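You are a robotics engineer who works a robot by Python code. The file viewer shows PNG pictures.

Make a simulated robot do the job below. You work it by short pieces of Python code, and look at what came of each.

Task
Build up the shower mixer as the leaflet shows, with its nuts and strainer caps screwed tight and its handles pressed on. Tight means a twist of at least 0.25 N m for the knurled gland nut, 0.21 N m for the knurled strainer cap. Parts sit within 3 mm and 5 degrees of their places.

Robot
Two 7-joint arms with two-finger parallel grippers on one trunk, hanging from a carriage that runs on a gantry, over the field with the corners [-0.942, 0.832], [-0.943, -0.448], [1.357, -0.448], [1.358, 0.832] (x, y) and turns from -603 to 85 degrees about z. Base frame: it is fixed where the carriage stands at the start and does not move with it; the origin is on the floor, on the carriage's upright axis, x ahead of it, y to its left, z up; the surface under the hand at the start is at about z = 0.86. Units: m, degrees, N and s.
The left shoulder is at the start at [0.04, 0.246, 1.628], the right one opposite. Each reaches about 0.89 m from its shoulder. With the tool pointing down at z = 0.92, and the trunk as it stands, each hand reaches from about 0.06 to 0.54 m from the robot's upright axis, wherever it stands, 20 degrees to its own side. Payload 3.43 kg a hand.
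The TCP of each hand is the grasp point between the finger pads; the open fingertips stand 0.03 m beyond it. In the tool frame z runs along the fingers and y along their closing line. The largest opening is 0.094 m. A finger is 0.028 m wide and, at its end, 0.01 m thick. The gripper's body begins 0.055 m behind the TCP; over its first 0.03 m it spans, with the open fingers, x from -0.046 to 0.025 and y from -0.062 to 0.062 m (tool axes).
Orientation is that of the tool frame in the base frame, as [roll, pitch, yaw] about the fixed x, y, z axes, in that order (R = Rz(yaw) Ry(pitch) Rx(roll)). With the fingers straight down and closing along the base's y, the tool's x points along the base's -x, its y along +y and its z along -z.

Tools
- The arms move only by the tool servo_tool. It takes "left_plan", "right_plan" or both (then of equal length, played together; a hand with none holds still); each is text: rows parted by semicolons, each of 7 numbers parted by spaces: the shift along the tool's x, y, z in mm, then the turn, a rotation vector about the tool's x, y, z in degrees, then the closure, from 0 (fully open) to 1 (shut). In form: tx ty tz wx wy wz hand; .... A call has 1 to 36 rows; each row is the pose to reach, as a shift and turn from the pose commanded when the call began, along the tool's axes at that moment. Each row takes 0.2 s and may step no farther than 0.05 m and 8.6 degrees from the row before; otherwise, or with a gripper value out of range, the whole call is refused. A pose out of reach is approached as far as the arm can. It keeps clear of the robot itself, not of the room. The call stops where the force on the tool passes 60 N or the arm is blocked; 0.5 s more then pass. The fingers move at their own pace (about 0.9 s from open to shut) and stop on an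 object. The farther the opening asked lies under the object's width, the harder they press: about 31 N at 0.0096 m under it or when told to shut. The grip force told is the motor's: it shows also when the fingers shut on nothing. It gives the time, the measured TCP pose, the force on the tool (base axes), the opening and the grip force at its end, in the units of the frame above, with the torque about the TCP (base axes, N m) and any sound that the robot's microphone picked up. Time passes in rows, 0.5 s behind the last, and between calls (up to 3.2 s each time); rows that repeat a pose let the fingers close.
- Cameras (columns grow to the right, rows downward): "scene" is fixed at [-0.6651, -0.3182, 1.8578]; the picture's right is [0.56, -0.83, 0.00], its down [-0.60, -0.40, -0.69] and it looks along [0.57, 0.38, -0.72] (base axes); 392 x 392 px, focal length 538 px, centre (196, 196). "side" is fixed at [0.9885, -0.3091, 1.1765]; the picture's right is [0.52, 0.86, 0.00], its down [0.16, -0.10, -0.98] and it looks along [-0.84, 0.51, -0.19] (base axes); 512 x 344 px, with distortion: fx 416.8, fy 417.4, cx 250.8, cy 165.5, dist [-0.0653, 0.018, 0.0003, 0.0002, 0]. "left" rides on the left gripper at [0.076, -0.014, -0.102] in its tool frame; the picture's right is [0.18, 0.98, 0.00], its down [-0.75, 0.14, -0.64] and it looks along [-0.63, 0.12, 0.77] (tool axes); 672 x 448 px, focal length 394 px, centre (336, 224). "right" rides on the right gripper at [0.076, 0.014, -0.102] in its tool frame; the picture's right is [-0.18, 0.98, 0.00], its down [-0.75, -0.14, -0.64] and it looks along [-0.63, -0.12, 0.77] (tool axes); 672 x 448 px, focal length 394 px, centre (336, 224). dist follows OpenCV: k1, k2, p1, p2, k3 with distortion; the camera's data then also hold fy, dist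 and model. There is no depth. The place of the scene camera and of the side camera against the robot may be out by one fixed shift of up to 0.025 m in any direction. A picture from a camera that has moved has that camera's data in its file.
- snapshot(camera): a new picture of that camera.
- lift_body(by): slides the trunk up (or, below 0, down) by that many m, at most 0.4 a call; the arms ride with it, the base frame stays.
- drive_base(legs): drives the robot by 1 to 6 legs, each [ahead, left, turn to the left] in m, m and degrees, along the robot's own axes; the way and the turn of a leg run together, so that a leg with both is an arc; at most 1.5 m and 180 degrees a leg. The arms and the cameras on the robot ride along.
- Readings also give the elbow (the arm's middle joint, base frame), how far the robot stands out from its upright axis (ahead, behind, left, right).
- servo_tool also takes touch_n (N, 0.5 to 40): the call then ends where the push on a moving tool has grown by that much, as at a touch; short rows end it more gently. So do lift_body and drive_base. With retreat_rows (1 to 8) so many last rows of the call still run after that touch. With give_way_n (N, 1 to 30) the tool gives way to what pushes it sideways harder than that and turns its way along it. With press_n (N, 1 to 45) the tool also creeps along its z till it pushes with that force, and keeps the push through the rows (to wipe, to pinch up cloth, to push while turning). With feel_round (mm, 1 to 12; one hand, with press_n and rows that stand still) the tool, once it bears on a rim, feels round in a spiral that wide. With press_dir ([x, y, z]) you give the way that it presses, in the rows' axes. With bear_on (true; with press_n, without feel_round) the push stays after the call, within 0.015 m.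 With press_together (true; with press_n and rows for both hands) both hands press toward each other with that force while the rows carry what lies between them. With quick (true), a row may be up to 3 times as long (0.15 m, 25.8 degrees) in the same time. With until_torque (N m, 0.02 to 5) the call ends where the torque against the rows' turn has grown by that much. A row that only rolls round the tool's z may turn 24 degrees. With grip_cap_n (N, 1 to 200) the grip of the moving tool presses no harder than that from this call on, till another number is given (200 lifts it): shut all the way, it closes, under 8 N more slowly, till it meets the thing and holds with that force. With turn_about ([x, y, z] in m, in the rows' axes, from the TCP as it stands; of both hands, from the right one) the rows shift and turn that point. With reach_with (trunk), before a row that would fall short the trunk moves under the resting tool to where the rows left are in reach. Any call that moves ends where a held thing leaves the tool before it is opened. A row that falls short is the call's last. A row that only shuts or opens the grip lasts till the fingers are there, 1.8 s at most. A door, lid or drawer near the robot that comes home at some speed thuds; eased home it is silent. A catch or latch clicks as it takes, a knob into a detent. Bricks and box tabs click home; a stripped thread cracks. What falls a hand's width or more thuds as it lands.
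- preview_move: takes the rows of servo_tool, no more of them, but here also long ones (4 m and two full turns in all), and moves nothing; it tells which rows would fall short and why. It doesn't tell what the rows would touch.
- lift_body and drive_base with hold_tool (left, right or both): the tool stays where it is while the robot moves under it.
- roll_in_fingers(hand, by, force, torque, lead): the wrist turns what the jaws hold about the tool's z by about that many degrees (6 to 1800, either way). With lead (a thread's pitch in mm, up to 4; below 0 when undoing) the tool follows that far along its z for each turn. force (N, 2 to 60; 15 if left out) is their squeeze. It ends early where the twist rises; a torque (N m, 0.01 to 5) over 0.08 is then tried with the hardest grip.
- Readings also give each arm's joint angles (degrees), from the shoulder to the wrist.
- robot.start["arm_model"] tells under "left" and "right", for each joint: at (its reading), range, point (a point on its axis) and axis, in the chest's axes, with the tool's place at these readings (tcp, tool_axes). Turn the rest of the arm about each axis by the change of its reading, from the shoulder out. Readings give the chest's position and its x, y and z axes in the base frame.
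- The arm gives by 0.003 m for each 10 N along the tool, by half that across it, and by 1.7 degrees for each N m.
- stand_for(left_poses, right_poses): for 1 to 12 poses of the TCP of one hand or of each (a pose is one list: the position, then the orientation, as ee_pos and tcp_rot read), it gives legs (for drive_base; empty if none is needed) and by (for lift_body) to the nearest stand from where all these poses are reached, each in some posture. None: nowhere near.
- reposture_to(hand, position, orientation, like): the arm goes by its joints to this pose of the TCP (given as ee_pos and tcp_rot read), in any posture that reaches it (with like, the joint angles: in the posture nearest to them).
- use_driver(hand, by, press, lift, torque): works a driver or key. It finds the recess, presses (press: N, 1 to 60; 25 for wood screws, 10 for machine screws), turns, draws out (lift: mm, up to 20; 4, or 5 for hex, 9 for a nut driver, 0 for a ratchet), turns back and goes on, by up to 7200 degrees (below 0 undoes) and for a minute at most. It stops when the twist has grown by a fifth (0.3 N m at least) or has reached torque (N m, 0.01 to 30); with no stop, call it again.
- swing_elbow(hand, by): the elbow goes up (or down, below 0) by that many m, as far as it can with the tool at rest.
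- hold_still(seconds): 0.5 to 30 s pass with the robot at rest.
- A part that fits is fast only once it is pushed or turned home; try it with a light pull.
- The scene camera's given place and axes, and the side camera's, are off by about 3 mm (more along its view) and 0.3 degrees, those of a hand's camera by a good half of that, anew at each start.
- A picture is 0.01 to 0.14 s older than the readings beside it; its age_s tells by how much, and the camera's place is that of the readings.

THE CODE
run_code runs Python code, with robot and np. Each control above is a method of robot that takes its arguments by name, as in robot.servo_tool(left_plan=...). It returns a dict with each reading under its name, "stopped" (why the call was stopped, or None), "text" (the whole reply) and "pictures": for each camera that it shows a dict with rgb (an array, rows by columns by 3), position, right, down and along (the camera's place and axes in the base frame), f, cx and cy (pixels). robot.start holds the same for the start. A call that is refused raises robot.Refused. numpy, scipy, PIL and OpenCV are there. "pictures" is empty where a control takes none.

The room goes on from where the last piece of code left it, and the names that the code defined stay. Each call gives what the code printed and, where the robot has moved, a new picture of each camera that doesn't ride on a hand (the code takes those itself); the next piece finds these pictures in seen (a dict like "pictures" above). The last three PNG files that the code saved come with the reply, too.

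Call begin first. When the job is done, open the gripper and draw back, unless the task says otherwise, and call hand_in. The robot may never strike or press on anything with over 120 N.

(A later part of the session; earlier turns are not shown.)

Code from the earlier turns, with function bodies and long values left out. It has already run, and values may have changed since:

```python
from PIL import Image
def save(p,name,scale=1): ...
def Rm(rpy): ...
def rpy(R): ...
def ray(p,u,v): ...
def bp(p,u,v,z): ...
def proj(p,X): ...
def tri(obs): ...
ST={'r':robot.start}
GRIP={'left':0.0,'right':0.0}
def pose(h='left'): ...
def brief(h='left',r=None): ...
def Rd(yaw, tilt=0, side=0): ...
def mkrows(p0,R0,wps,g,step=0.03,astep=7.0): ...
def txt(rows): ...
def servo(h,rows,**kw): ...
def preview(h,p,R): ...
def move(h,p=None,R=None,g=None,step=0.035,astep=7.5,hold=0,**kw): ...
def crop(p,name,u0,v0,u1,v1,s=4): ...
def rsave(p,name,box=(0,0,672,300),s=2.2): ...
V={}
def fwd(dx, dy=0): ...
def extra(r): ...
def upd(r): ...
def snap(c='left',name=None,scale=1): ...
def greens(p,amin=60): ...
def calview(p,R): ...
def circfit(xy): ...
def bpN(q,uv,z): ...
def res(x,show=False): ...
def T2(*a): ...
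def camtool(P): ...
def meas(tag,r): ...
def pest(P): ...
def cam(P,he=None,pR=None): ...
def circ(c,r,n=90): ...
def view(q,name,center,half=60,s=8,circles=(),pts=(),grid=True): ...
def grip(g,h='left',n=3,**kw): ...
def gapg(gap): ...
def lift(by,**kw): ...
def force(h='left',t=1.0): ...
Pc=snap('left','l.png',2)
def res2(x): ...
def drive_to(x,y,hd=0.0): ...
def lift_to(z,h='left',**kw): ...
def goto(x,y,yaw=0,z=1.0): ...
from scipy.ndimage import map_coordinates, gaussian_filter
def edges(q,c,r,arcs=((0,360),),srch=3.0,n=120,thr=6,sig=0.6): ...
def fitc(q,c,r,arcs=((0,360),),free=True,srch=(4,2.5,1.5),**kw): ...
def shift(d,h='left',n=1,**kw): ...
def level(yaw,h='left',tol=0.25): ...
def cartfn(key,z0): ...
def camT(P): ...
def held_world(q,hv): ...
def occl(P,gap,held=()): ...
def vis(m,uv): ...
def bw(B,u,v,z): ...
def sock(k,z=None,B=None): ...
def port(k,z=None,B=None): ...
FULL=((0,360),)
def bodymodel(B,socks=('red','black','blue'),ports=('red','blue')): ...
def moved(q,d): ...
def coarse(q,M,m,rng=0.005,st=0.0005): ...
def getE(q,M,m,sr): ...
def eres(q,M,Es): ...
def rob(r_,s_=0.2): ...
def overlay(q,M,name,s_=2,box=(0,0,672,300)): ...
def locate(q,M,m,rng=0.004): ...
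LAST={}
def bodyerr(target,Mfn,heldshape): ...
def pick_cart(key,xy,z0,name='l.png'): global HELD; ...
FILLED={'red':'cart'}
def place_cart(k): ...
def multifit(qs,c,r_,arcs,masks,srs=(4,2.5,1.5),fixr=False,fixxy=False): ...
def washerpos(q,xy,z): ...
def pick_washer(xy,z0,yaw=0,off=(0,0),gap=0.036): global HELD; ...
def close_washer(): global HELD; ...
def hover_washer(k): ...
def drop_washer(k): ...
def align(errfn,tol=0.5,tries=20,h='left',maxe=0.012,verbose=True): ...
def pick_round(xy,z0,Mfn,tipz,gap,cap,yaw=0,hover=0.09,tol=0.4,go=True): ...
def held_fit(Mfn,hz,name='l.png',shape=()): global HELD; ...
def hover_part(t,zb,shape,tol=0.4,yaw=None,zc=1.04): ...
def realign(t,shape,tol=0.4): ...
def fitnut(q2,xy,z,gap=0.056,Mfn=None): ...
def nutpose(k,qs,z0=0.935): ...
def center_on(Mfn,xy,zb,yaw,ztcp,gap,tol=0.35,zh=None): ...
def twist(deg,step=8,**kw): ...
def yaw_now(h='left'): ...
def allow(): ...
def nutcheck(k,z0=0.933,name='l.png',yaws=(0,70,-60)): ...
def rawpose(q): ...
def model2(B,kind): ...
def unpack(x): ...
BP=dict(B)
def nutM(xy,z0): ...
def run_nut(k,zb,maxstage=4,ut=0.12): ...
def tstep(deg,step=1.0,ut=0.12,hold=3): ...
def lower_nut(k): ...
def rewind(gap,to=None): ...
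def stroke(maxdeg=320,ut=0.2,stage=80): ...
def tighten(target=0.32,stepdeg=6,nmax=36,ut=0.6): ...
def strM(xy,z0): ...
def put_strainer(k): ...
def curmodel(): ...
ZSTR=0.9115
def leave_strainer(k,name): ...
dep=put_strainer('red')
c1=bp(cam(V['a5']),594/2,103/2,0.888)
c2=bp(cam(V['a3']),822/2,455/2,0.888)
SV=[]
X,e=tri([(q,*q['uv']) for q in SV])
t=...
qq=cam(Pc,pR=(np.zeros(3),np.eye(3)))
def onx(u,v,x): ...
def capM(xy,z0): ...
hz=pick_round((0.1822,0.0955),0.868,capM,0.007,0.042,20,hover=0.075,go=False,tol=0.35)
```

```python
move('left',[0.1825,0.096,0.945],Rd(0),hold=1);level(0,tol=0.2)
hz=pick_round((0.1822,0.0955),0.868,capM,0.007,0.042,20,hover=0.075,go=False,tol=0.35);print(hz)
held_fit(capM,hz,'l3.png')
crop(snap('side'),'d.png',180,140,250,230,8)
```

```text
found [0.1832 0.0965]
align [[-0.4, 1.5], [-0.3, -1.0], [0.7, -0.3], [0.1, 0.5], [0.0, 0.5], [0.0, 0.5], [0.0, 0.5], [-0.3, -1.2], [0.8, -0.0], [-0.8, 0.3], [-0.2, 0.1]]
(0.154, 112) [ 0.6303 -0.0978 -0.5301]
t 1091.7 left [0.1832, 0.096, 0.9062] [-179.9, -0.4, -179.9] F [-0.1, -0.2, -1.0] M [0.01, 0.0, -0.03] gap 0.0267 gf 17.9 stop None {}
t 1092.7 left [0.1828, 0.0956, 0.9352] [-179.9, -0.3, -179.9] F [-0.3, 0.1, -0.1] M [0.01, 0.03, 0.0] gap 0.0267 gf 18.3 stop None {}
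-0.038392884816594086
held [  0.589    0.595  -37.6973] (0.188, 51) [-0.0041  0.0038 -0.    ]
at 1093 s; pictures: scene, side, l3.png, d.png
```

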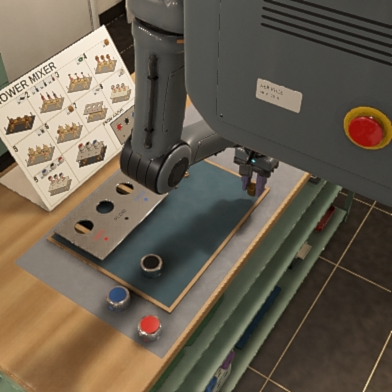

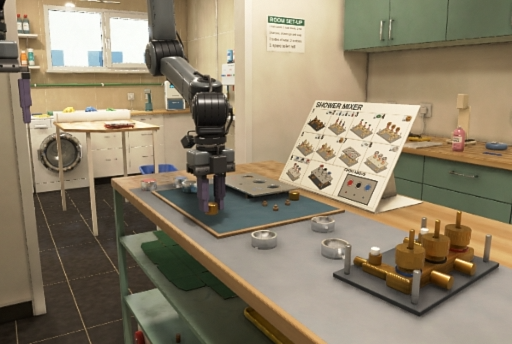

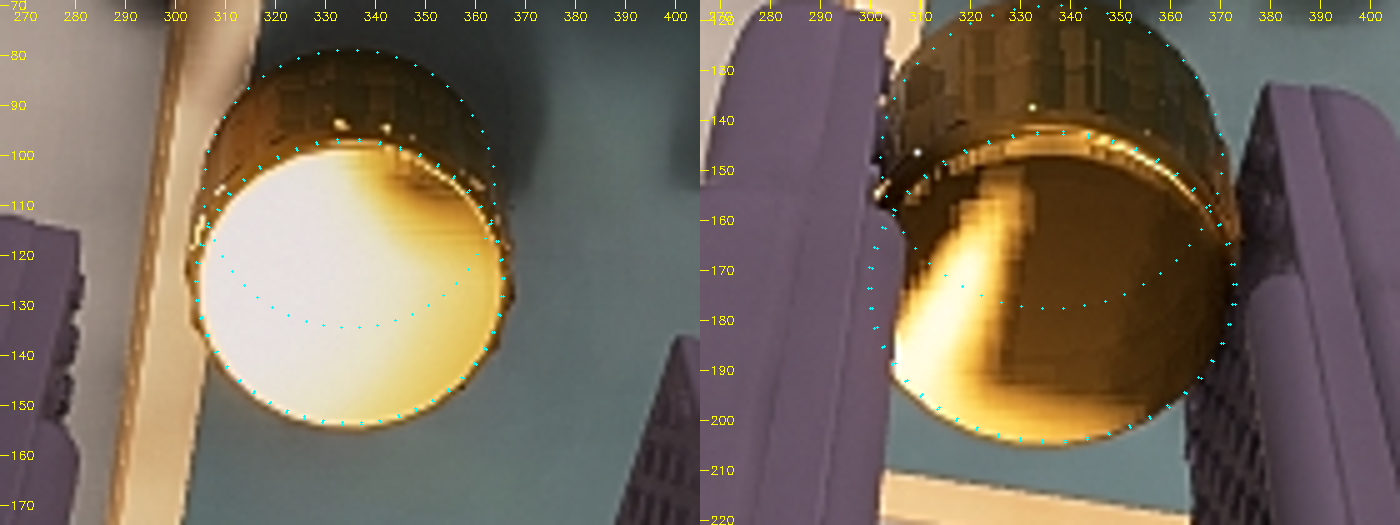

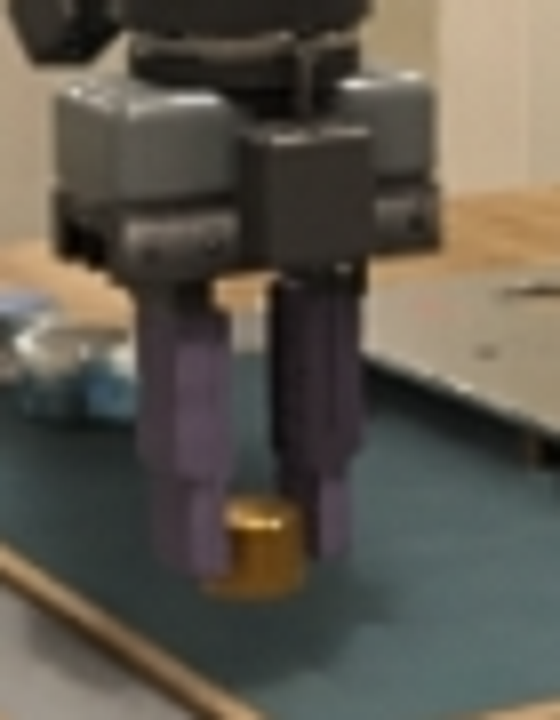

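```python
P=snap('left');qt=camT(P)
a=fitc(qt,[0,0,hz],0.0139,arcs=((-65,65),),srch=(3,2,1.5));print(a)
b=fitc(qt,[0,0,hz+0.0183],0.0139,arcs=((125,235),),srch=(3,2,1.5),free=False);print(b)
a2=fitc(qt,[0,0,hz],0.0139,arcs=((-65,65),),srch=(3,2,1.5),free=False);print(a2)
view(qt,'l.png',[0,0,hz+0.01],half=75,s=8,circles=[a2[:2],b[:2]])
def capM(xy,z0): return [(np.r_[xy,z0+0.0183],0.0139,((115,245),)),(np.r_[xy,z0],0.0139,((-75,75),))]
```

```text
(array([ 0.0003,  0.0001, -0.0384]), np.float64(0.013914347402394743), 0.04764617793107714, 40)
(array([ 0.0016,  0.0005, -0.0201]), 0.0139, 0.0646266585039891, 37)
(array([ 0.0003,  0.0001, -0.0384]), 0.0139, 0.04783074384331551, 40)
at 1093 s; pictures: l.png
```

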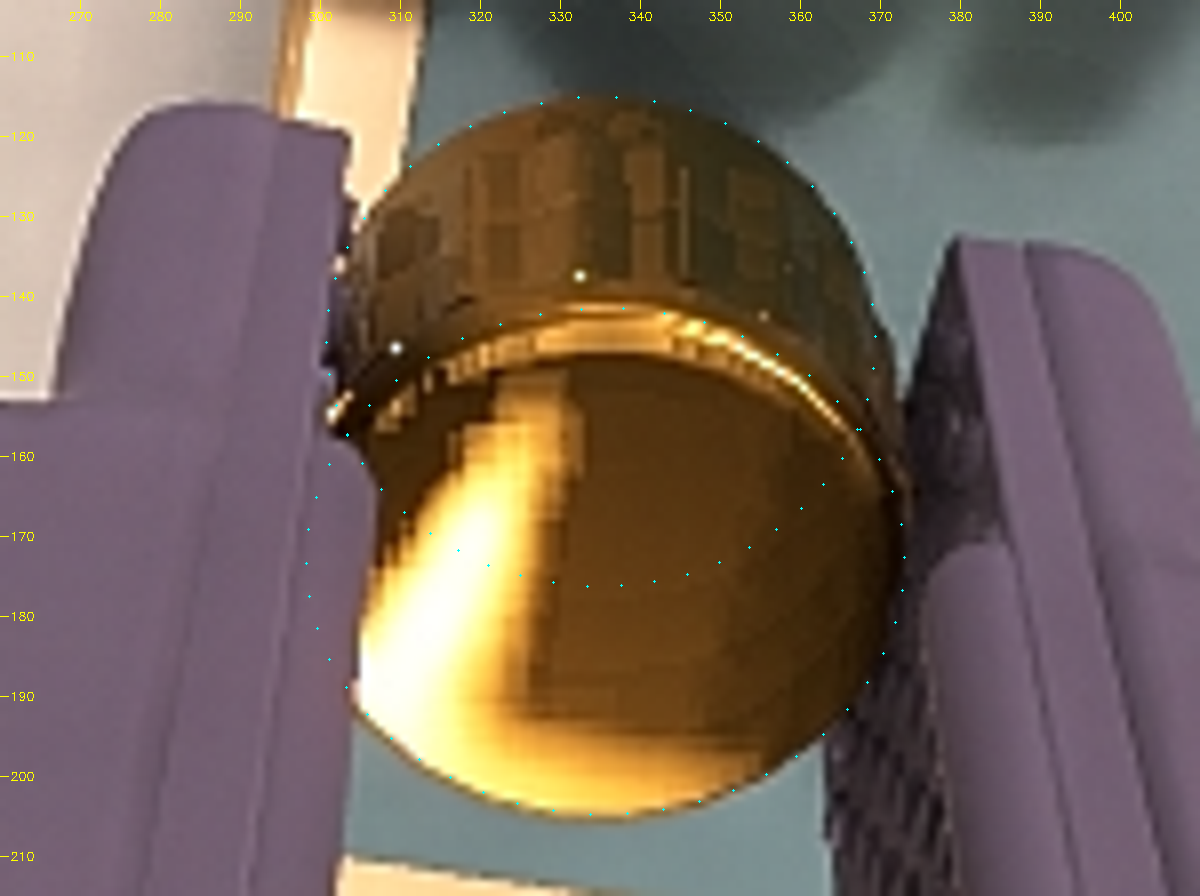

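```python
def capM(xy,z0): return [(np.r_[xy,z0+0.0197],0.0139,((115,245),)),(np.r_[xy,z0],0.0139,((-75,75),))]
HELD=np.array([0.0006,0.0001,-0.0388])
def put_cap(k):
    q2=hover_part(port(k)[:2],ZSTR+0.003,(0.014,0.021),tol=0.28,zc=1.045)
    im1=view(q2,None,held_world(q2,HELD)+[0,0,0.004],half=70,s=4)
    r=lift(-0.022,touch_n=2.5);brief()
    q=cam(snap('left'));zb=held_world(q,HELD)[2];print('below rim',BP['zp']-zb)
    im2=view(q,None,held_world(q,HELD)+[0,0,0.004],half=70,s=4)
    Image.fromarray(np.hstack([im1,im2])).save('l2.png');return BP['zp']-zb
dep=put_cap('blue');crop(snap('side'),'d.png',340,220,420,290,10)
```

```text
align [[-0.6, -0.7], [0.3, -0.1], [-0.6, -0.8], [-0.3, 0.7], [-0.2, 0.6], [0.4, -0.2], [0.4, -0.1], [-0.3, 0.7], [0.3, -0.2]]
[ 0.2393 -0.269  -0.1151] (0.097, 221) [0.5438 0.2201 0.9145] [0.544  0.2199]
  >> stopped: the force on the tool changed by as much as was asked; the commanded pose is now the measured one
t 1106.8 left [0.5429, 0.2201, 0.94] [179.9, 0.0, -173.8] F [0.6, 0.4, -0.6] M [-0.01, 0.0, 0.02] gap 0.0267 gf 17.8 stop the force on the tool changed by as much as was asked; the commanded pose is now the measured one {}
below rim 0.0012436414216377978
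at 1107 s; pictures: scene, side, l.png, l2.png, d.png
```

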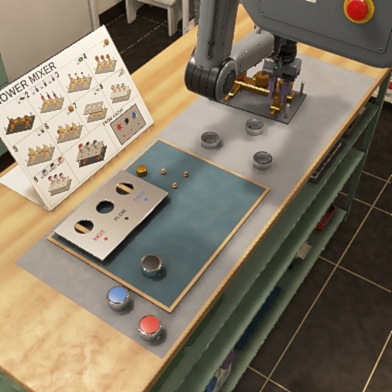

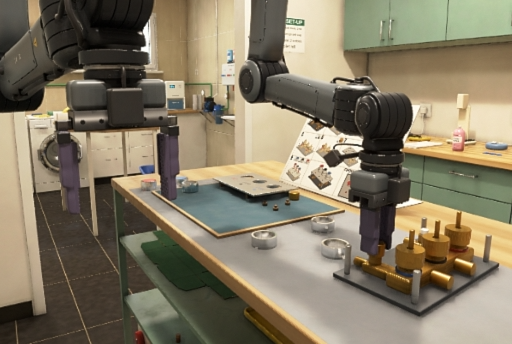

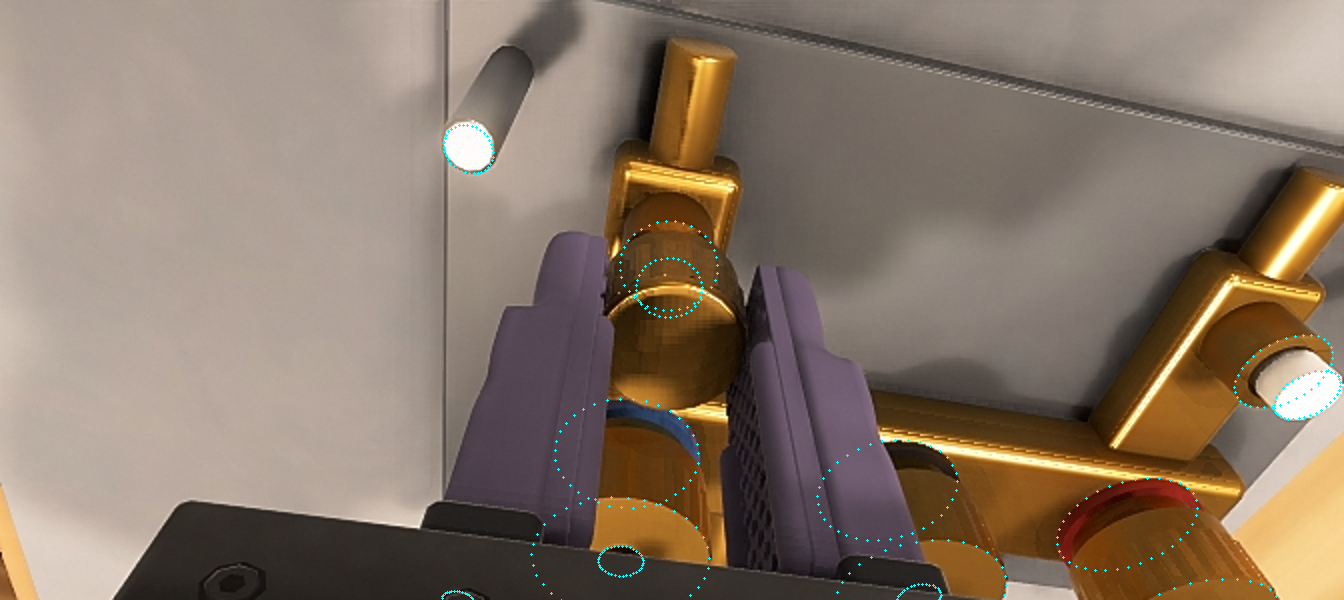

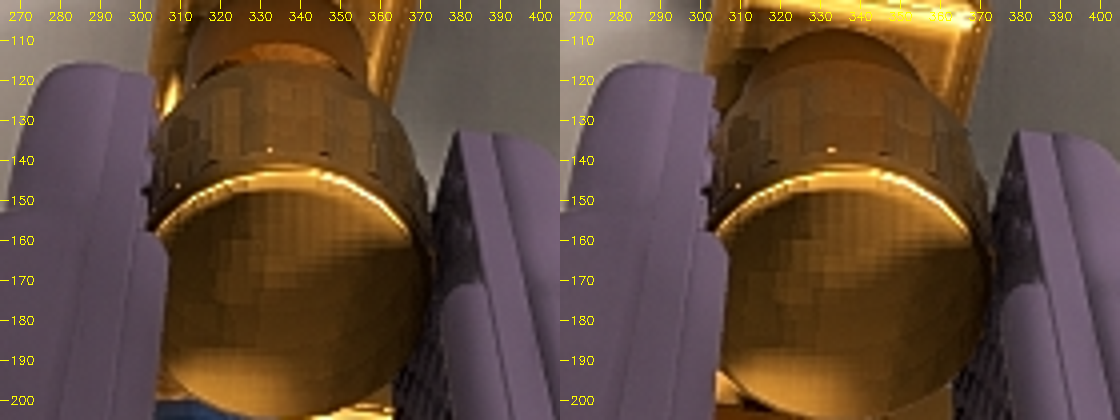

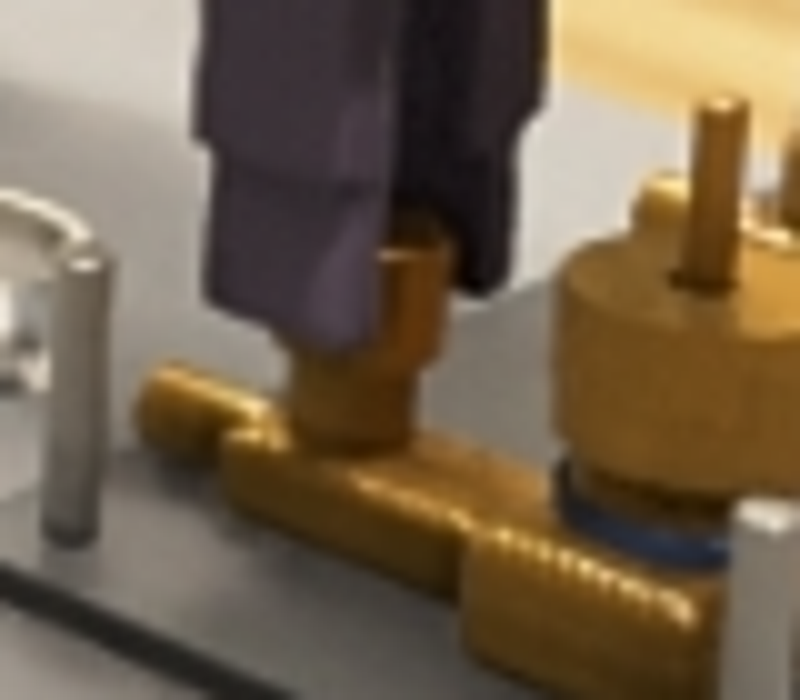

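```python
def where(shape):
    P=snap('left');q2=locate(cam(P),curmodel(),occl(P,ST['r']['left_finger_gap'],[(HELD,)+shape]));print(q2['fit'],held_world(q2,HELD));return q2
q2=where((0.014,0.021));print(port('blue'))
r=servo('left',[[0,0,0,0,0,0,1]]*4,press_n=6,feel_round=1.5);brief()
q2=where((0.014,0.021));view(q2,'l.png',held_world(q2,HELD)+[0,0,0.004],half=70,s=7);crop(snap('side'),'d.png',340,220,420,290,10)
```

```text
(0.089, 103) [0.5441 0.2206 0.901 ]
[0.544  0.2199 0.9023]
  >> the left tool went since the first touch: [0.0006, -0.0004, -0.0049]
t 1123.8 left [0.5451, 0.2198, 0.9345] [179.9, -0.3, -174.4] F [-0.5, 2.9, 5.0] M [-0.09, 0.01, 0.04] gap 0.0263 gf 17.5 stop None {}
(0.09, 88) [0.5444 0.2201 0.896 ]
at 1124 s; pictures: scene, side, l.png, d.png
```

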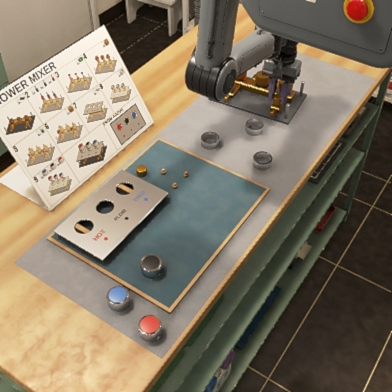

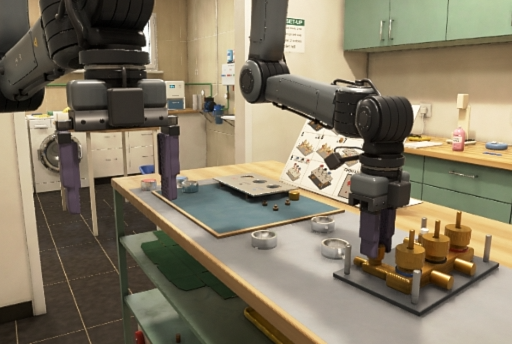

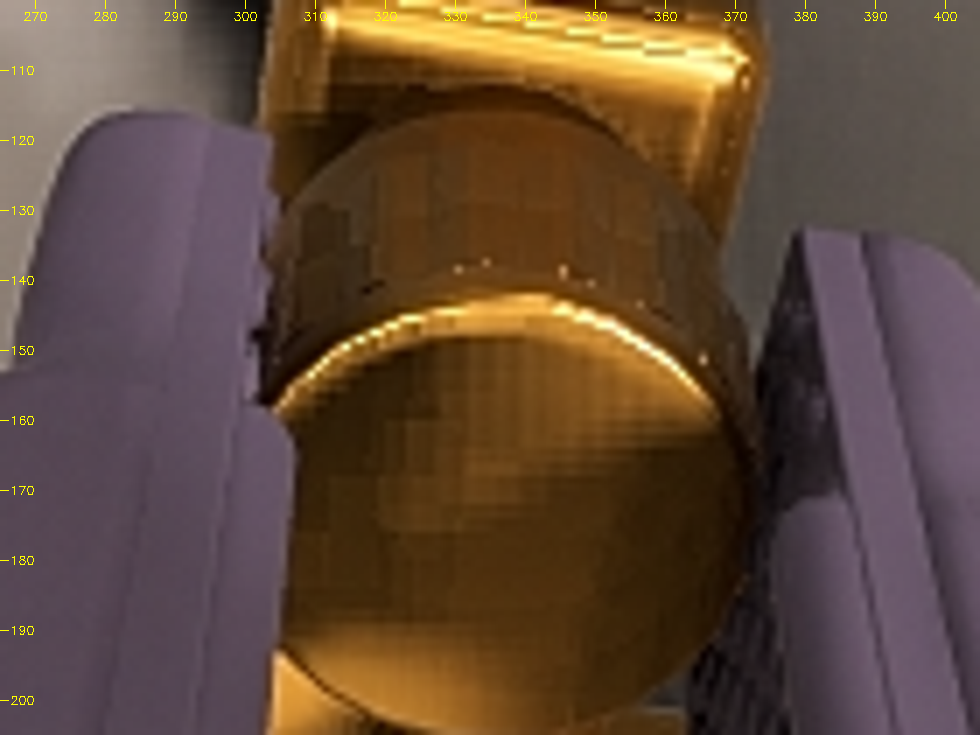

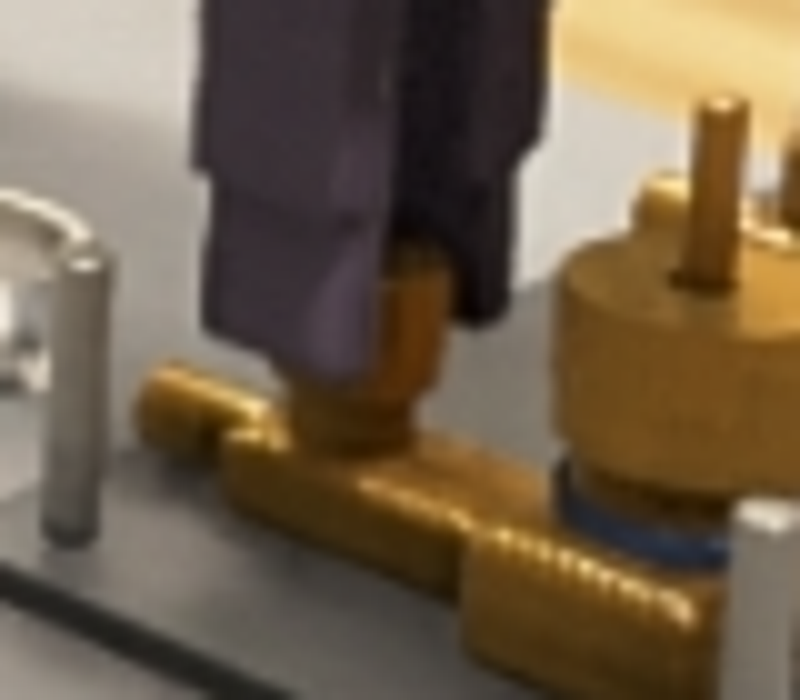

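```python
FILLED['pblue']='cap';k='blue'
print(allow())
T,hit=stroke(240,ut=0.15,stage=60);print(T,hit)
```

```text
[290.0, -180.0]
  turned 59 [0.5451, 0.2197, 0.9343] M [0.01, -0.02, 0.04] F [-0.2, 2.0, 3.4] 0.0259 [230.0, -240.0]
  turned 119 [0.545, 0.2197, 0.9341] M [-0.07, -0.03, 0.01] F [-0.2, 2.5, 4.8] 0.0259 [170.0, -300.0]
  turned 179 [0.5442, 0.2198, 0.9347] M [0.22, 0.09, 0.01] F [1.7, 1.8, 1.4] 0.0259 [110.0, -360.0]
  turned 239 [0.5442, 0.22, 0.9345] M [0.23, -0.12, 0.02] F [-0.7, 2.0, 4.1] 0.0259 [60.0, -360.0]
238.9 False
at 1132 s; pictures: scene, side
```

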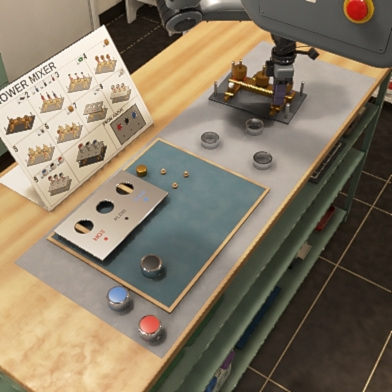

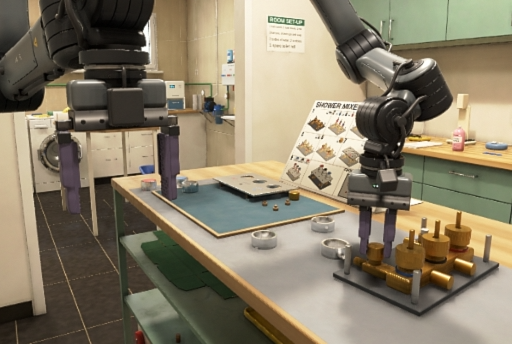

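```python
def cap_strokes(k,T,zb0,n=2):
    for s_ in range(n):
        yt=(yaw_now()+315+180)%360-180
        rewind(0.036,to=yt)
        zb=zb0-T/360*0.0015
        q2=center_on(capM,port(k)[:2],zb,yt,zb+0.0375,0.036,tol=0.45)
        view(q2,'l.png',port(k,zb+0.008),half=70,s=7,circles=[m[:2] for m in capM(port(k)[:2],zb)])
        t_,hit=stroke(315,ut=0.15,stage=63);T+=t_;print('total',T,hit)
        if hit: return T,True
    return T,False
T,hit=cap_strokes('blue',T,0.8968)
crop(snap('side'),'d.png',340,220,420,290,10)
```

```text
align [[-0.0, 1.3], [-0.2, -0.8], [0.0, -0.7], [0.3, 0.9], [0.3, 0.6], [-0.7, 0.0], [-0.0, -1.0], [-0.0, -0.8], [-0.0, -0.9], [0.9, -0.2], [0.2, 0.9], [0.2, 0.7], [-0.7, 0.2], [-0.7, 0.4], [-0.7, 0.2]]
(0.096, 59) [0.5447 0.2197 0.9344]
  turned 63 [0.5427, 0.2194, 0.9341] M [0.0, 0.01, 0.01] F [-0.6, 0.0, 3.2] 0.0267 [310.0, -170.0]
  turned 126 [0.5426, 0.2194, 0.9339] M [-0.04, 0.03, 0.01] F [-0.2, -0.3, 6.9] 0.0267 [240.0, -230.0]
  turned 189 [0.5443, 0.2195, 0.9327] M [-0.05, -0.08, 0.04] F [-2.7, -0.8, 6.5] 0.0267 [180.0, -290.0]
  turned 252 [0.5443, 0.2195, 0.9325] M [-0.01, 0.0, 0.01] F [-0.9, -1.8, 4.3] 0.0267 [120.0, -360.0]
  turned 315 [0.5443, 0.2195, 0.9324] M [0.03, -0.02, -0.03] F [-0.4, -0.9, 3.2] 0.0267 [60.0, -360.0]
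total 553.7 False
align [[0.5, 0.3], [-1.5, -0.9], [0.9, 1.1], [0.5, 0.4], [1.2, -0.5], [-0.6, -0.4], [-0.5, -0.3], [0.5, 0.2]]
(0.093, 57) [0.5435 0.2197 0.9314]
  turned 63 [0.5442, 0.2206, 0.9314] M [-0.02, 0.05, 0.01] F [0.8, 0.1, 5.2] 0.0259 [310.0, -160.0]
  turned 126 [0.5441, 0.2206, 0.9312] M [0.16, -0.28, 0.03] F [0.7, 2.0, 2.8] 0.0259 [240.0, -220.0]
  turned 189 [0.5441, 0.2206, 0.9311] M [-0.07, 0.02, 0.02] F [-0.4, 1.2, 4.5] 0.0259 [180.0, -280.0]
  turned 252 [0.5434, 0.2192, 0.9313] M [0.0, 0.0, 0.01] F [1.2, -1.0, 7.2] 0.0259 [120.0, -350.0]
  turned 315 [0.5434, 0.2192, 0.9311] M [-0.05, -0.01, 0.03] F [1.2, -0.8, 6.6] 0.0259 [60.0, -360.0]
total 868.7 False
at 1184 s; pictures: scene, side, l.png, d.png
```

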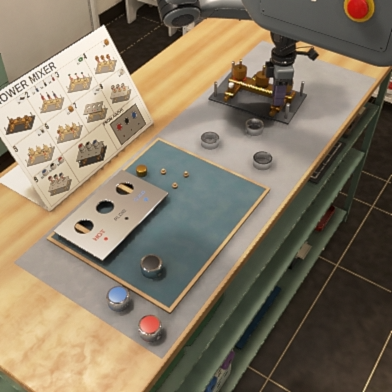

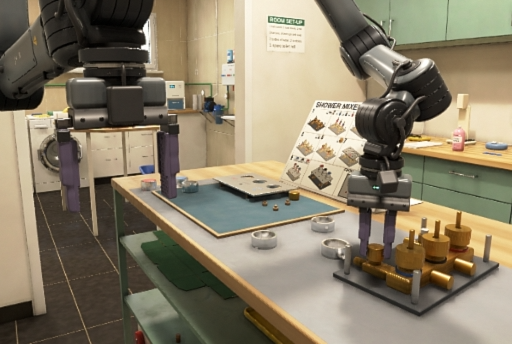

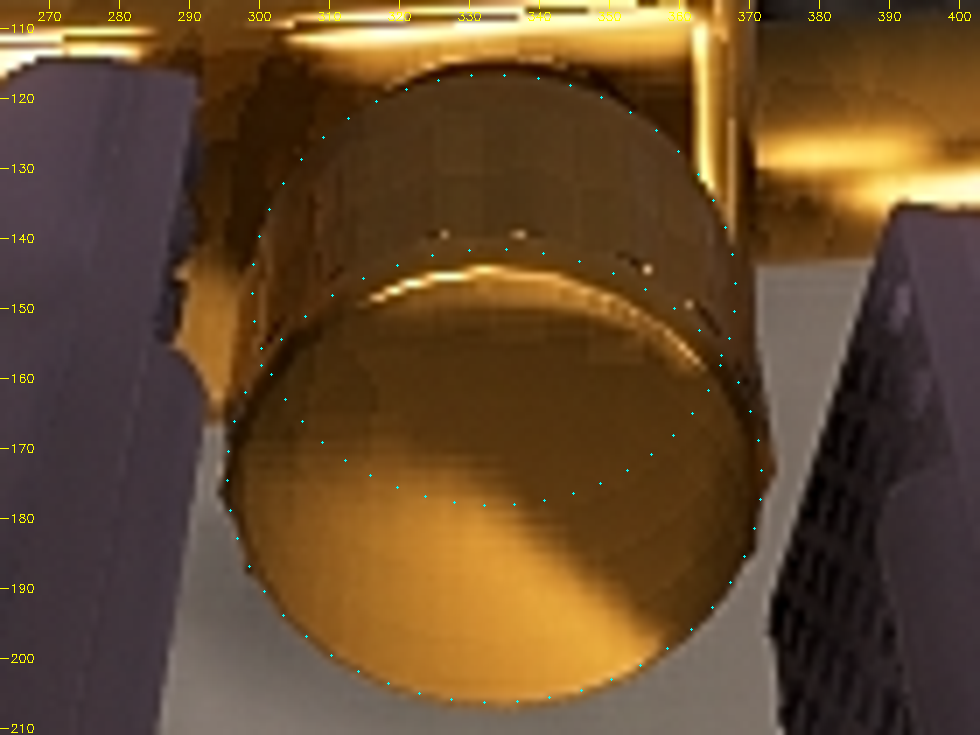

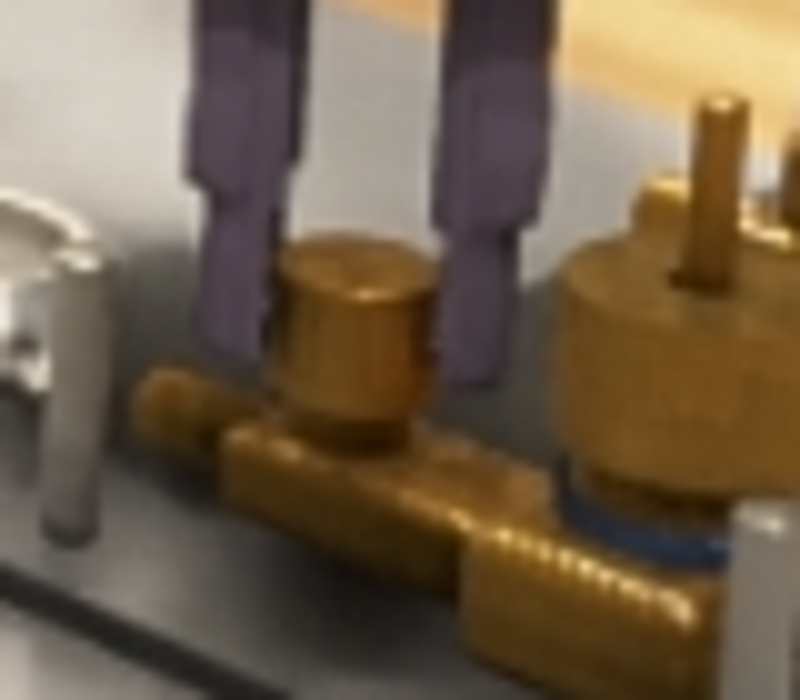

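```python
T,hit=cap_strokes('blue',T,0.8972,n=1);print(yaw_now())
```

```text
align [[1.1, 1.2], [1.1, -0.5], [0.9, -0.5], [0.5, 0.3], [-2.9, 0.4], [-0.4, -0.0]]
(0.157, 64) [0.5444 0.2199 0.9311]
  turned 63 [0.5444, 0.2205, 0.932] M [0.0, 0.04, 0.0] F [-0.8, 0.4, 2.5] 0.0264 [310.0, -170.0]
  turned 126 [0.5439, 0.2183, 0.9317] M [-0.02, 0.08, 0.07] F [-2.8, 0.8, 6.6] 0.0264 [250.0, -230.0]
  turned 189 [0.5435, 0.2182, 0.9316] M [0.02, -0.01, 0.07] F [-2.8, -1.1, 4.9] 0.0264 [180.0, -290.0]
  >> stopped in row 7 (left hand): the torque grew by the amount asked; the commanded pose is now the measured one
  turned 239 [0.5429, 0.2193, 0.931] M [-0.05, -0.06, -0.09] F [-0.6, -0.2, 0.2] 0.0265 [130.0, -360.0]
total 1108.0 True
-157.60000000000002
at 1204 s; pictures: scene, side, l.png
```

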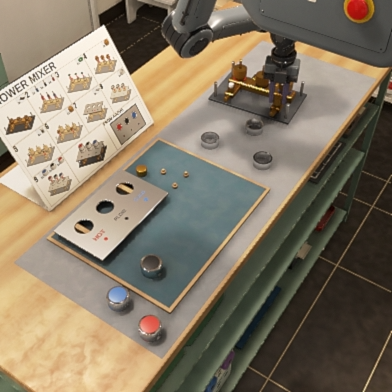

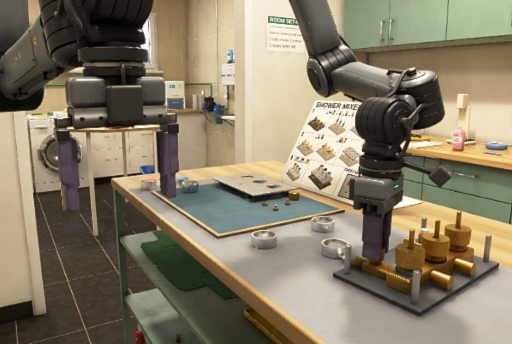

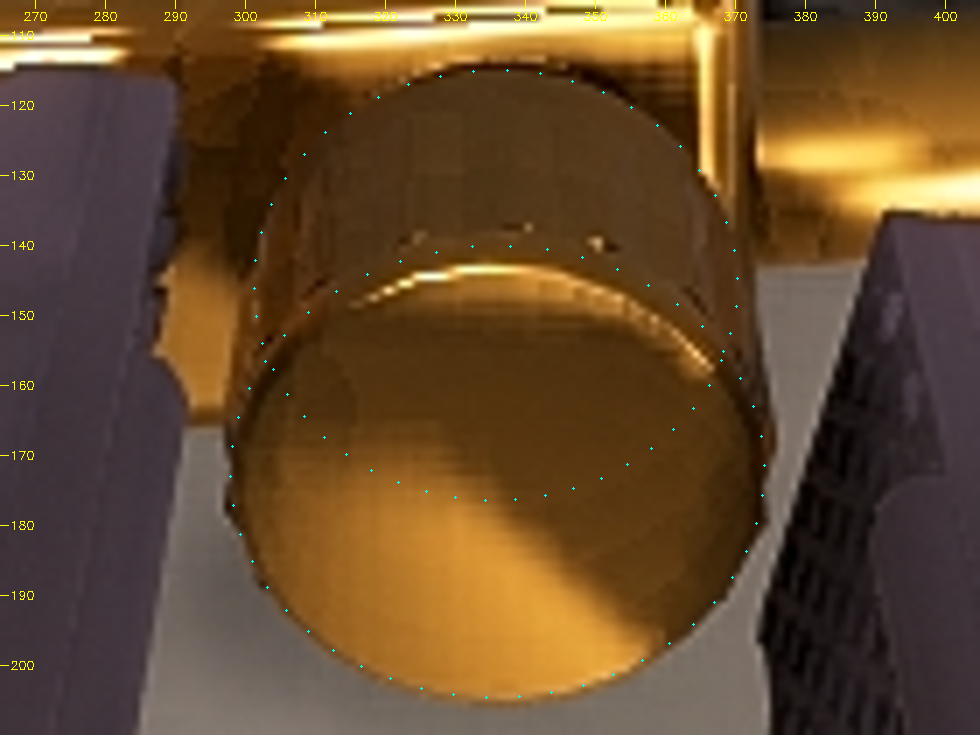

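```python
print(tighten(target=0.25,stepdeg=4,nmax=14,ut=0.55))
```

```text
yaw -161.1 M [0.0, 0.0, 0.12] F [-2.9, -0.9, 1.4] gap 0.0265 30.7 
   yaw -165.2 M [-0.03, -0.04, 0.08] F [-2.7, 0.9, 0.9] gap 0.0265 31.2 
   yaw -169.3 M [-0.01, -0.01, 0.12] F [0.0, 3.8, -1.6] gap 0.0265 31.1 
   yaw -173.0 M [0.0, -0.03, 0.09] F [-0.9, 2.8, -0.1] gap 0.0265 31.3 
   yaw -177.1 M [0.09, 0.08, 0.1] F [-1.9, -0.9, 0.3] gap 0.0265 30.8 
   yaw 178.6 M [0.01, 0.03, 0.09] F [-2.7, -2.1, 1.8] gap 0.0265 31.2 
   yaw 175.1 M [0.03, 0.0, 0.08] F [-1.5, -1.0, -0.6] gap 0.0265 30.9 
   yaw 170.8 M [0.09, 0.04, 0.11] F [-1.7, 0.2, -3.3] gap 0.0265 31.4 
   yaw 166.8 M [-0.06, 0.02, 0.14] F [-1.8, 1.5, 0.4] gap 0.027 30.8 
   yaw 162.8 M [-0.02, 0.01, 0.08] F [-0.9, 2.8, 0.6] gap 0.027 31.2 
   yaw 158.9 M [-0.09, 0.02, 0.12] F [0.8, 4.1, 0.1] gap 0.027 30.9 
   yaw 154.8 M [0.03, -0.04, 0.17] F [0.3, 1.3, -0.2] gap 0.027 31.4 
   yaw 150.8 M [-0.06, -0.07, 0.13] F [0.7, 0.3, 0.3] gap 0.0271 31.6 
   yaw 146.8 M [0.17, -0.13, 0.13] F [0.9, 1.2, 0.7] gap 0.0271 30.9 
False
at 1220 s; pictures: scene, side
```

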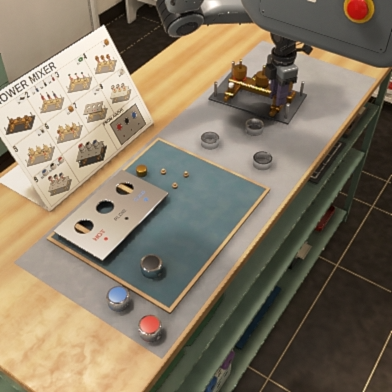

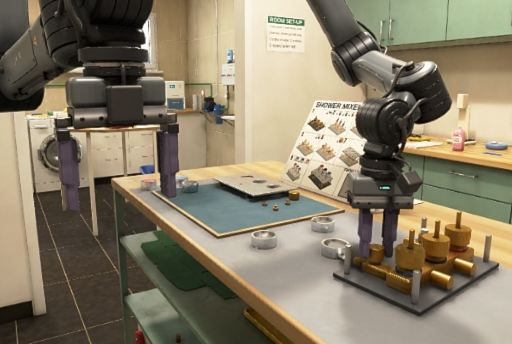

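```python
yt=(yaw_now()+270+180)%360-180;print(yt)
rewind(0.036,to=yt)
q2=center_on(capM,port(k)[:2],0.8925,yt,0.9322,0.036,tol=0.45)
grip(1.0,n=2,grip_cap_n=200);brief()
r=upd(robot.roll_in_fingers(hand='left',by=180,force=31,torque=0.32,lead=1.5));GRIP['left']=gapg(r['left_finger_gap']);brief();print(yaw_now())
grip(1.0,n=2,grip_cap_n=200);brief()
for i in range(4): r=tstep(2.5,step=1.25,ut=0.6,hold=2)
```

```text
56.799999999999955
align [[-1.1, 0.2], [-0.9, 0.2], [-0.3, 0.7], [0.4, -0.1]]
(0.186, 72) [0.5437 0.2201 0.9326]
t 1229.8 left [0.5441, 0.2193, 0.9341] [180.0, 0.0, -123.0] F [1.2, -1.6, 0.8] M [-0.09, -0.08, 0.06] gap 0.027 gf 30.9 stop None {}
  >> fingers rolled: 83.0 | strokes: 2 | stopped: the twist at the wrist rose to the torque asked for
t 1246.2 left [0.5433, 0.2193, 0.9338] [180.0, 0.3, -179.5] F [0.4, 0.2, -0.3] M [-0.01, 0.01, 0.03] gap 0.0421 gf 0.0 stop the twist at the wrist rose to the torque asked for {}
0.5000000000000013
t 1247.3 left [0.5433, 0.2193, 0.9338] [180.0, 0.3, -179.4] F [0.2, 1.0, -0.2] M [-0.15, -0.01, -0.04] gap 0.0262 gf 31.0 stop None {}
   yaw -1.9 M [0.18, -0.01, -0.09] F [-0.5, -0.6, 3.4] gap 0.0262 30.5 
   yaw -4.6 M [-0.03, 0.0, 0.22] F [1.8, 0.4, 2.1] gap 0.0262 31.0 
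   yaw -6.6 M [-0.13, -0.02, 0.2] F [-0.3, 0.4, 2.8] gap 0.0261 31.6 
   yaw -9.2 M [0.22, -0.04, 0.22] F [1.0, -1.0, -0.4] gap 0.0261 31.0
at 1252 s; pictures: scene, side
```

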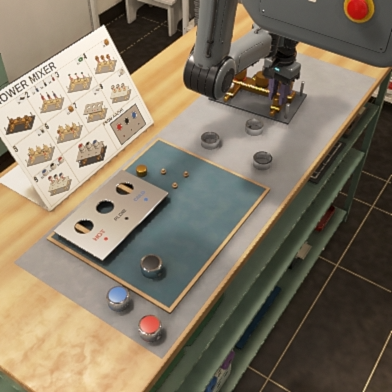

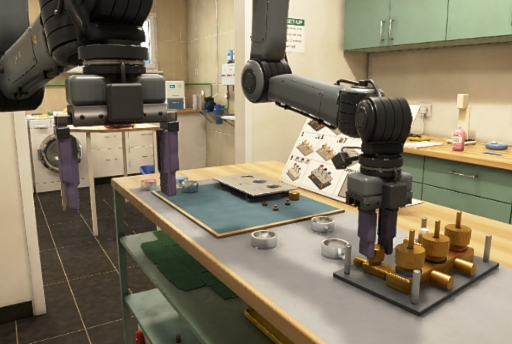

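```python
print(tighten(target=0.27,stepdeg=3,nmax=12,ut=0.55))
```

```text
yaw -12.4 M [0.03, 0.09, 0.23] F [2.2, 1.0, 0.8] gap 0.0261 30.5 
   yaw -15.1 M [0.2, -0.05, 0.14] F [1.8, -0.4, 0.9] gap 0.0262 31.1 
   yaw -18.3 M [-0.18, 0.12, 0.18] F [-2.4, 0.5, 0.0] gap 0.0265 30.8 
   yaw -21.4 M [0.2, -0.06, 0.11] F [0.4, 0.7, -0.4] gap 0.0265 30.6 
   yaw -24.4 M [0.07, -0.15, 0.16] F [-0.5, 0.3, -0.5] gap 0.0265 31.0 
   yaw -27.3 M [-0.06, -0.04, 0.1] F [-0.2, 0.8, 0.4] gap 0.0264 30.6 
   yaw -30.2 M [-0.14, 0.16, 0.21] F [-1.1, 2.2, 0.0] gap 0.0265 31.3 
   yaw -33.4 M [-0.05, -0.04, 0.11] F [-0.5, 1.5, -1.6] gap 0.0269 31.0 
   yaw -36.3 M [-0.05, 0.08, 0.25] F [0.7, 0.8, -0.3] gap 0.027 31.2 
   yaw -39.2 M [0.02, 0.08, 0.12] F [-3.3, -0.3, 0.2] gap 0.0272 31.2 
   yaw -42.2 M [-0.06, 0.03, 0.18] F [-0.5, 0.2, -0.6] gap 0.027 30.8 
   yaw -45.2 M [-0.02, 0.11, 0.15] F [0.0, 0.3, 3.1] gap 0.027 30.8 
False
at 1266 s; pictures: scene, side
```

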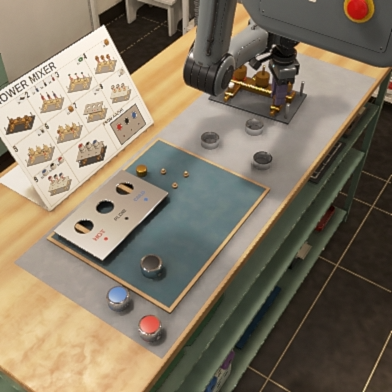

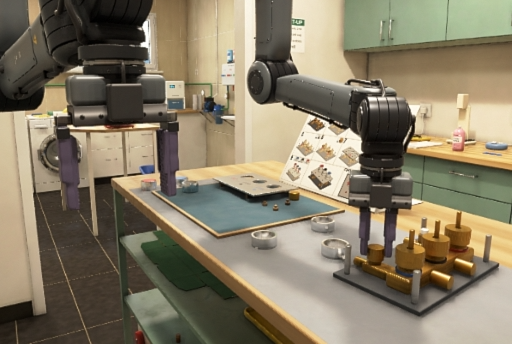

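```python
def unwrap(P,hz,r_=0.0141,z0=0.001,z1=0.019,c=(0,0),amax=70):
    qt=camT(P);a=np.radians(np.arange(-amax,amax,0.25));z=np.linspace(z1,z0,60)
    A,Z=np.meshgrid(a,z);X=np.stack([c[0]-r_*np.cos(A),c[1]+r_*np.sin(A),hz+Z],-1);uv=proj(qt,X)
    return np.stack([map_coordinates(P['rgb'][...,k_].astype(float),[uv[...,1]-0.5,uv[...,0]-0.5],order=3) for k_ in range(3)],-1)
seq=[snap('left')]
for i in range(5):
    tstep(3,step=1.5,ut=0.55,hold=2);seq.append(snap('left'))
U=[unwrap(P,0.8925-0.934) for P in seq]
im=np.vstack([np.clip((u-u.mean())*3+110,0,255) for u in U]).astype(np.uint8);Image.fromarray(im).resize((1120,720)).save('l.png')
Image.fromarray(np.vstack([np.hstack([view(cam(P),None,[336,155],half=48,s=4) for P in seq[j:j+3]]) for j in(0,3)])).save('l2.png')
```

```text
yaw -48.4 M [-0.1, 0.09, 0.12] F [1.1, 2.8, 3.9] gap 0.027 31.0 
   yaw -50.9 M [0.08, -0.04, 0.15] F [0.1, -0.2, 3.9] gap 0.0268 31.2 
   yaw -54.4 M [0.05, -0.04, 0.14] F [-0.6, -0.9, 3.1] gap 0.027 31.2 
   yaw -57.6 M [-0.13, 0.11, 0.1] F [0.5, 0.7, 0.4] gap 0.0265 31.0 
   yaw -60.3 M [0.01, -0.04, 0.12] F [-0.3, -0.2, -0.3] gap 0.0265 31.1
at 1271 s; pictures: scene, side, l.png, l2.png
```

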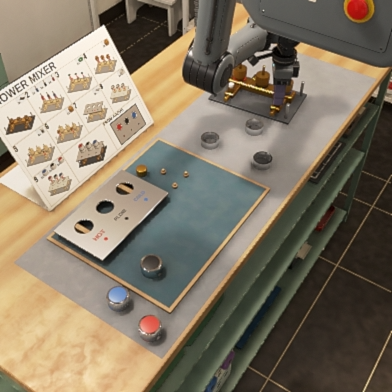

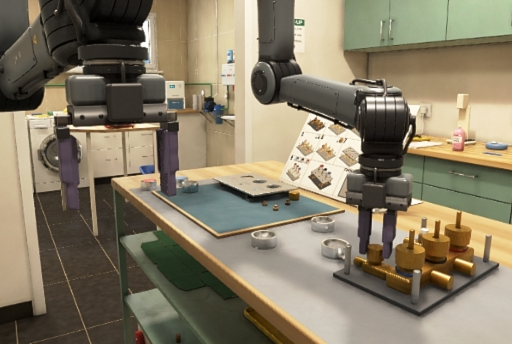

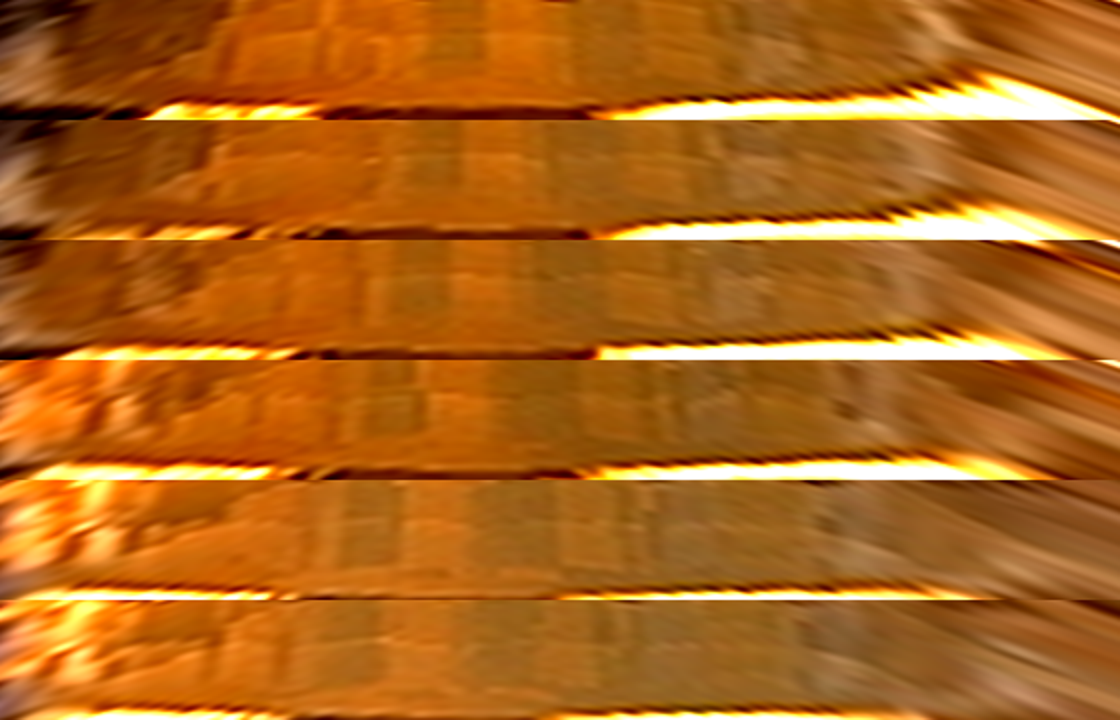

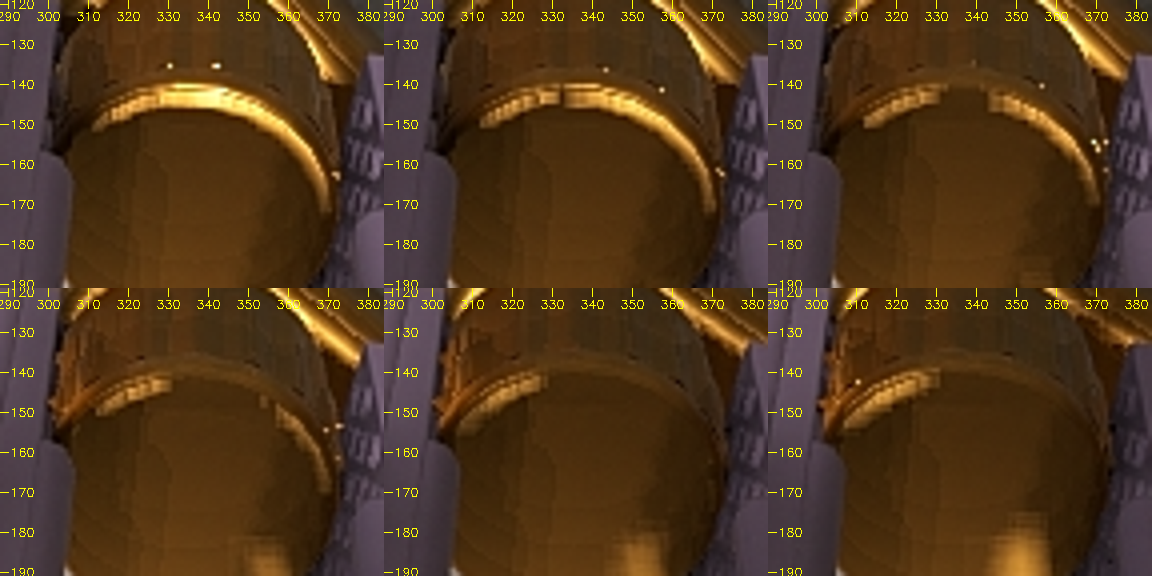

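```python
rewind(0.036,to=38)
q2=center_on(capM,port(k)[:2],0.8925,38,0.931,0.036,tol=0.45)
grip(1.0,n=2,grip_cap_n=200);brief()
r=upd(robot.roll_in_fingers(hand='left',by=90,force=31,torque=0.36,lead=1.5));GRIP['left']=gapg(r['left_finger_gap']);brief();print(yaw_now())
```

```text
align [[0.1, 0.3]]
(0.138, 73) [0.544  0.2196 0.9301]
t 1277.3 left [0.5433, 0.2192, 0.9311] [179.7, 0.2, -142.0] F [-0.2, -0.9, 0.3] M [-0.03, 0.0, 0.04] gap 0.0268 gf 30.7 stop None {}
  >> fingers rolled: 2.0 | strokes: 2 | stopped: the twist at the wrist rose to the torque asked for
t 1288.1 left [0.5432, 0.2192, 0.931] [179.9, 0.4, -157.2] F [-0.4, -0.3, -1.2] M [0.0, -0.02, -0.03] gap 0.0423 gf 0.0 stop the twist at the wrist rose to the torque asked for {}
22.80000000000002
at 1288 s; pictures: scene, side
```

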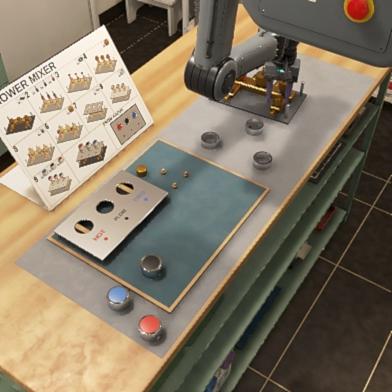

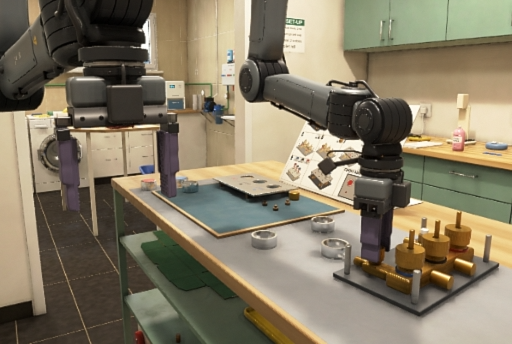

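```python
lift_to(1.03)
hz=pick_round(c2[:2],0.8678,capM,0.007,0.042,20,hover=0.075,tol=0.35);print(hz)
P=snap('left');qt=camT(P)
a2=fitc(qt,[0,0,hz],0.0139,arcs=((-65,65),),srch=(3,2,1.5),free=False);b=fitc(qt,[0,0,hz+0.0197],0.0139,arcs=((125,235),),srch=(3,2,1.5),free=False);print(a2,b)
Image.fromarray(np.hstack([LAST['im'],view(qt,None,[0,0,hz+0.01],half=70,s=5,circles=[a2[:2],b[:2]])])).save('l3.png')
HELD=np.r_[0.7*a2[0][:2]+0.3*b[0][:2],hz];print(HELD)
```

```text
found [0.1044 0.3829]
align [[-0.6, 0.3], [0.3, -0.8], [-0.2, 0.3]]
(0.059, 76) [-0.6675 -0.5858 -0.117 ]
t 1302.0 left [0.1045, 0.3832, 0.9034] [-179.9, 0.1, -179.7] F [-0.5, 0.3, 0.6] M [-0.01, -0.01, 0.0] gap 0.0269 gf 17.2 stop None {}
t 1303.0 left [0.1051, 0.3829, 0.9336] [-179.9, 0.1, -179.7] F [0.5, 0.2, -0.1] M [0.01, 0.0, 0.01] gap 0.0269 gf 17.4 stop None {}
-0.036522652136596445
(array([-0.0006, -0.    , -0.0365]), 0.0139, 0.04626098414095298, 44) (array([-0.0004,  0.0004, -0.0168]), 0.0139, 0.11214957921950978, 37)
[-0.0005  0.0001 -0.0365]
at 1303 s; pictures: scene, side, l3.png
```

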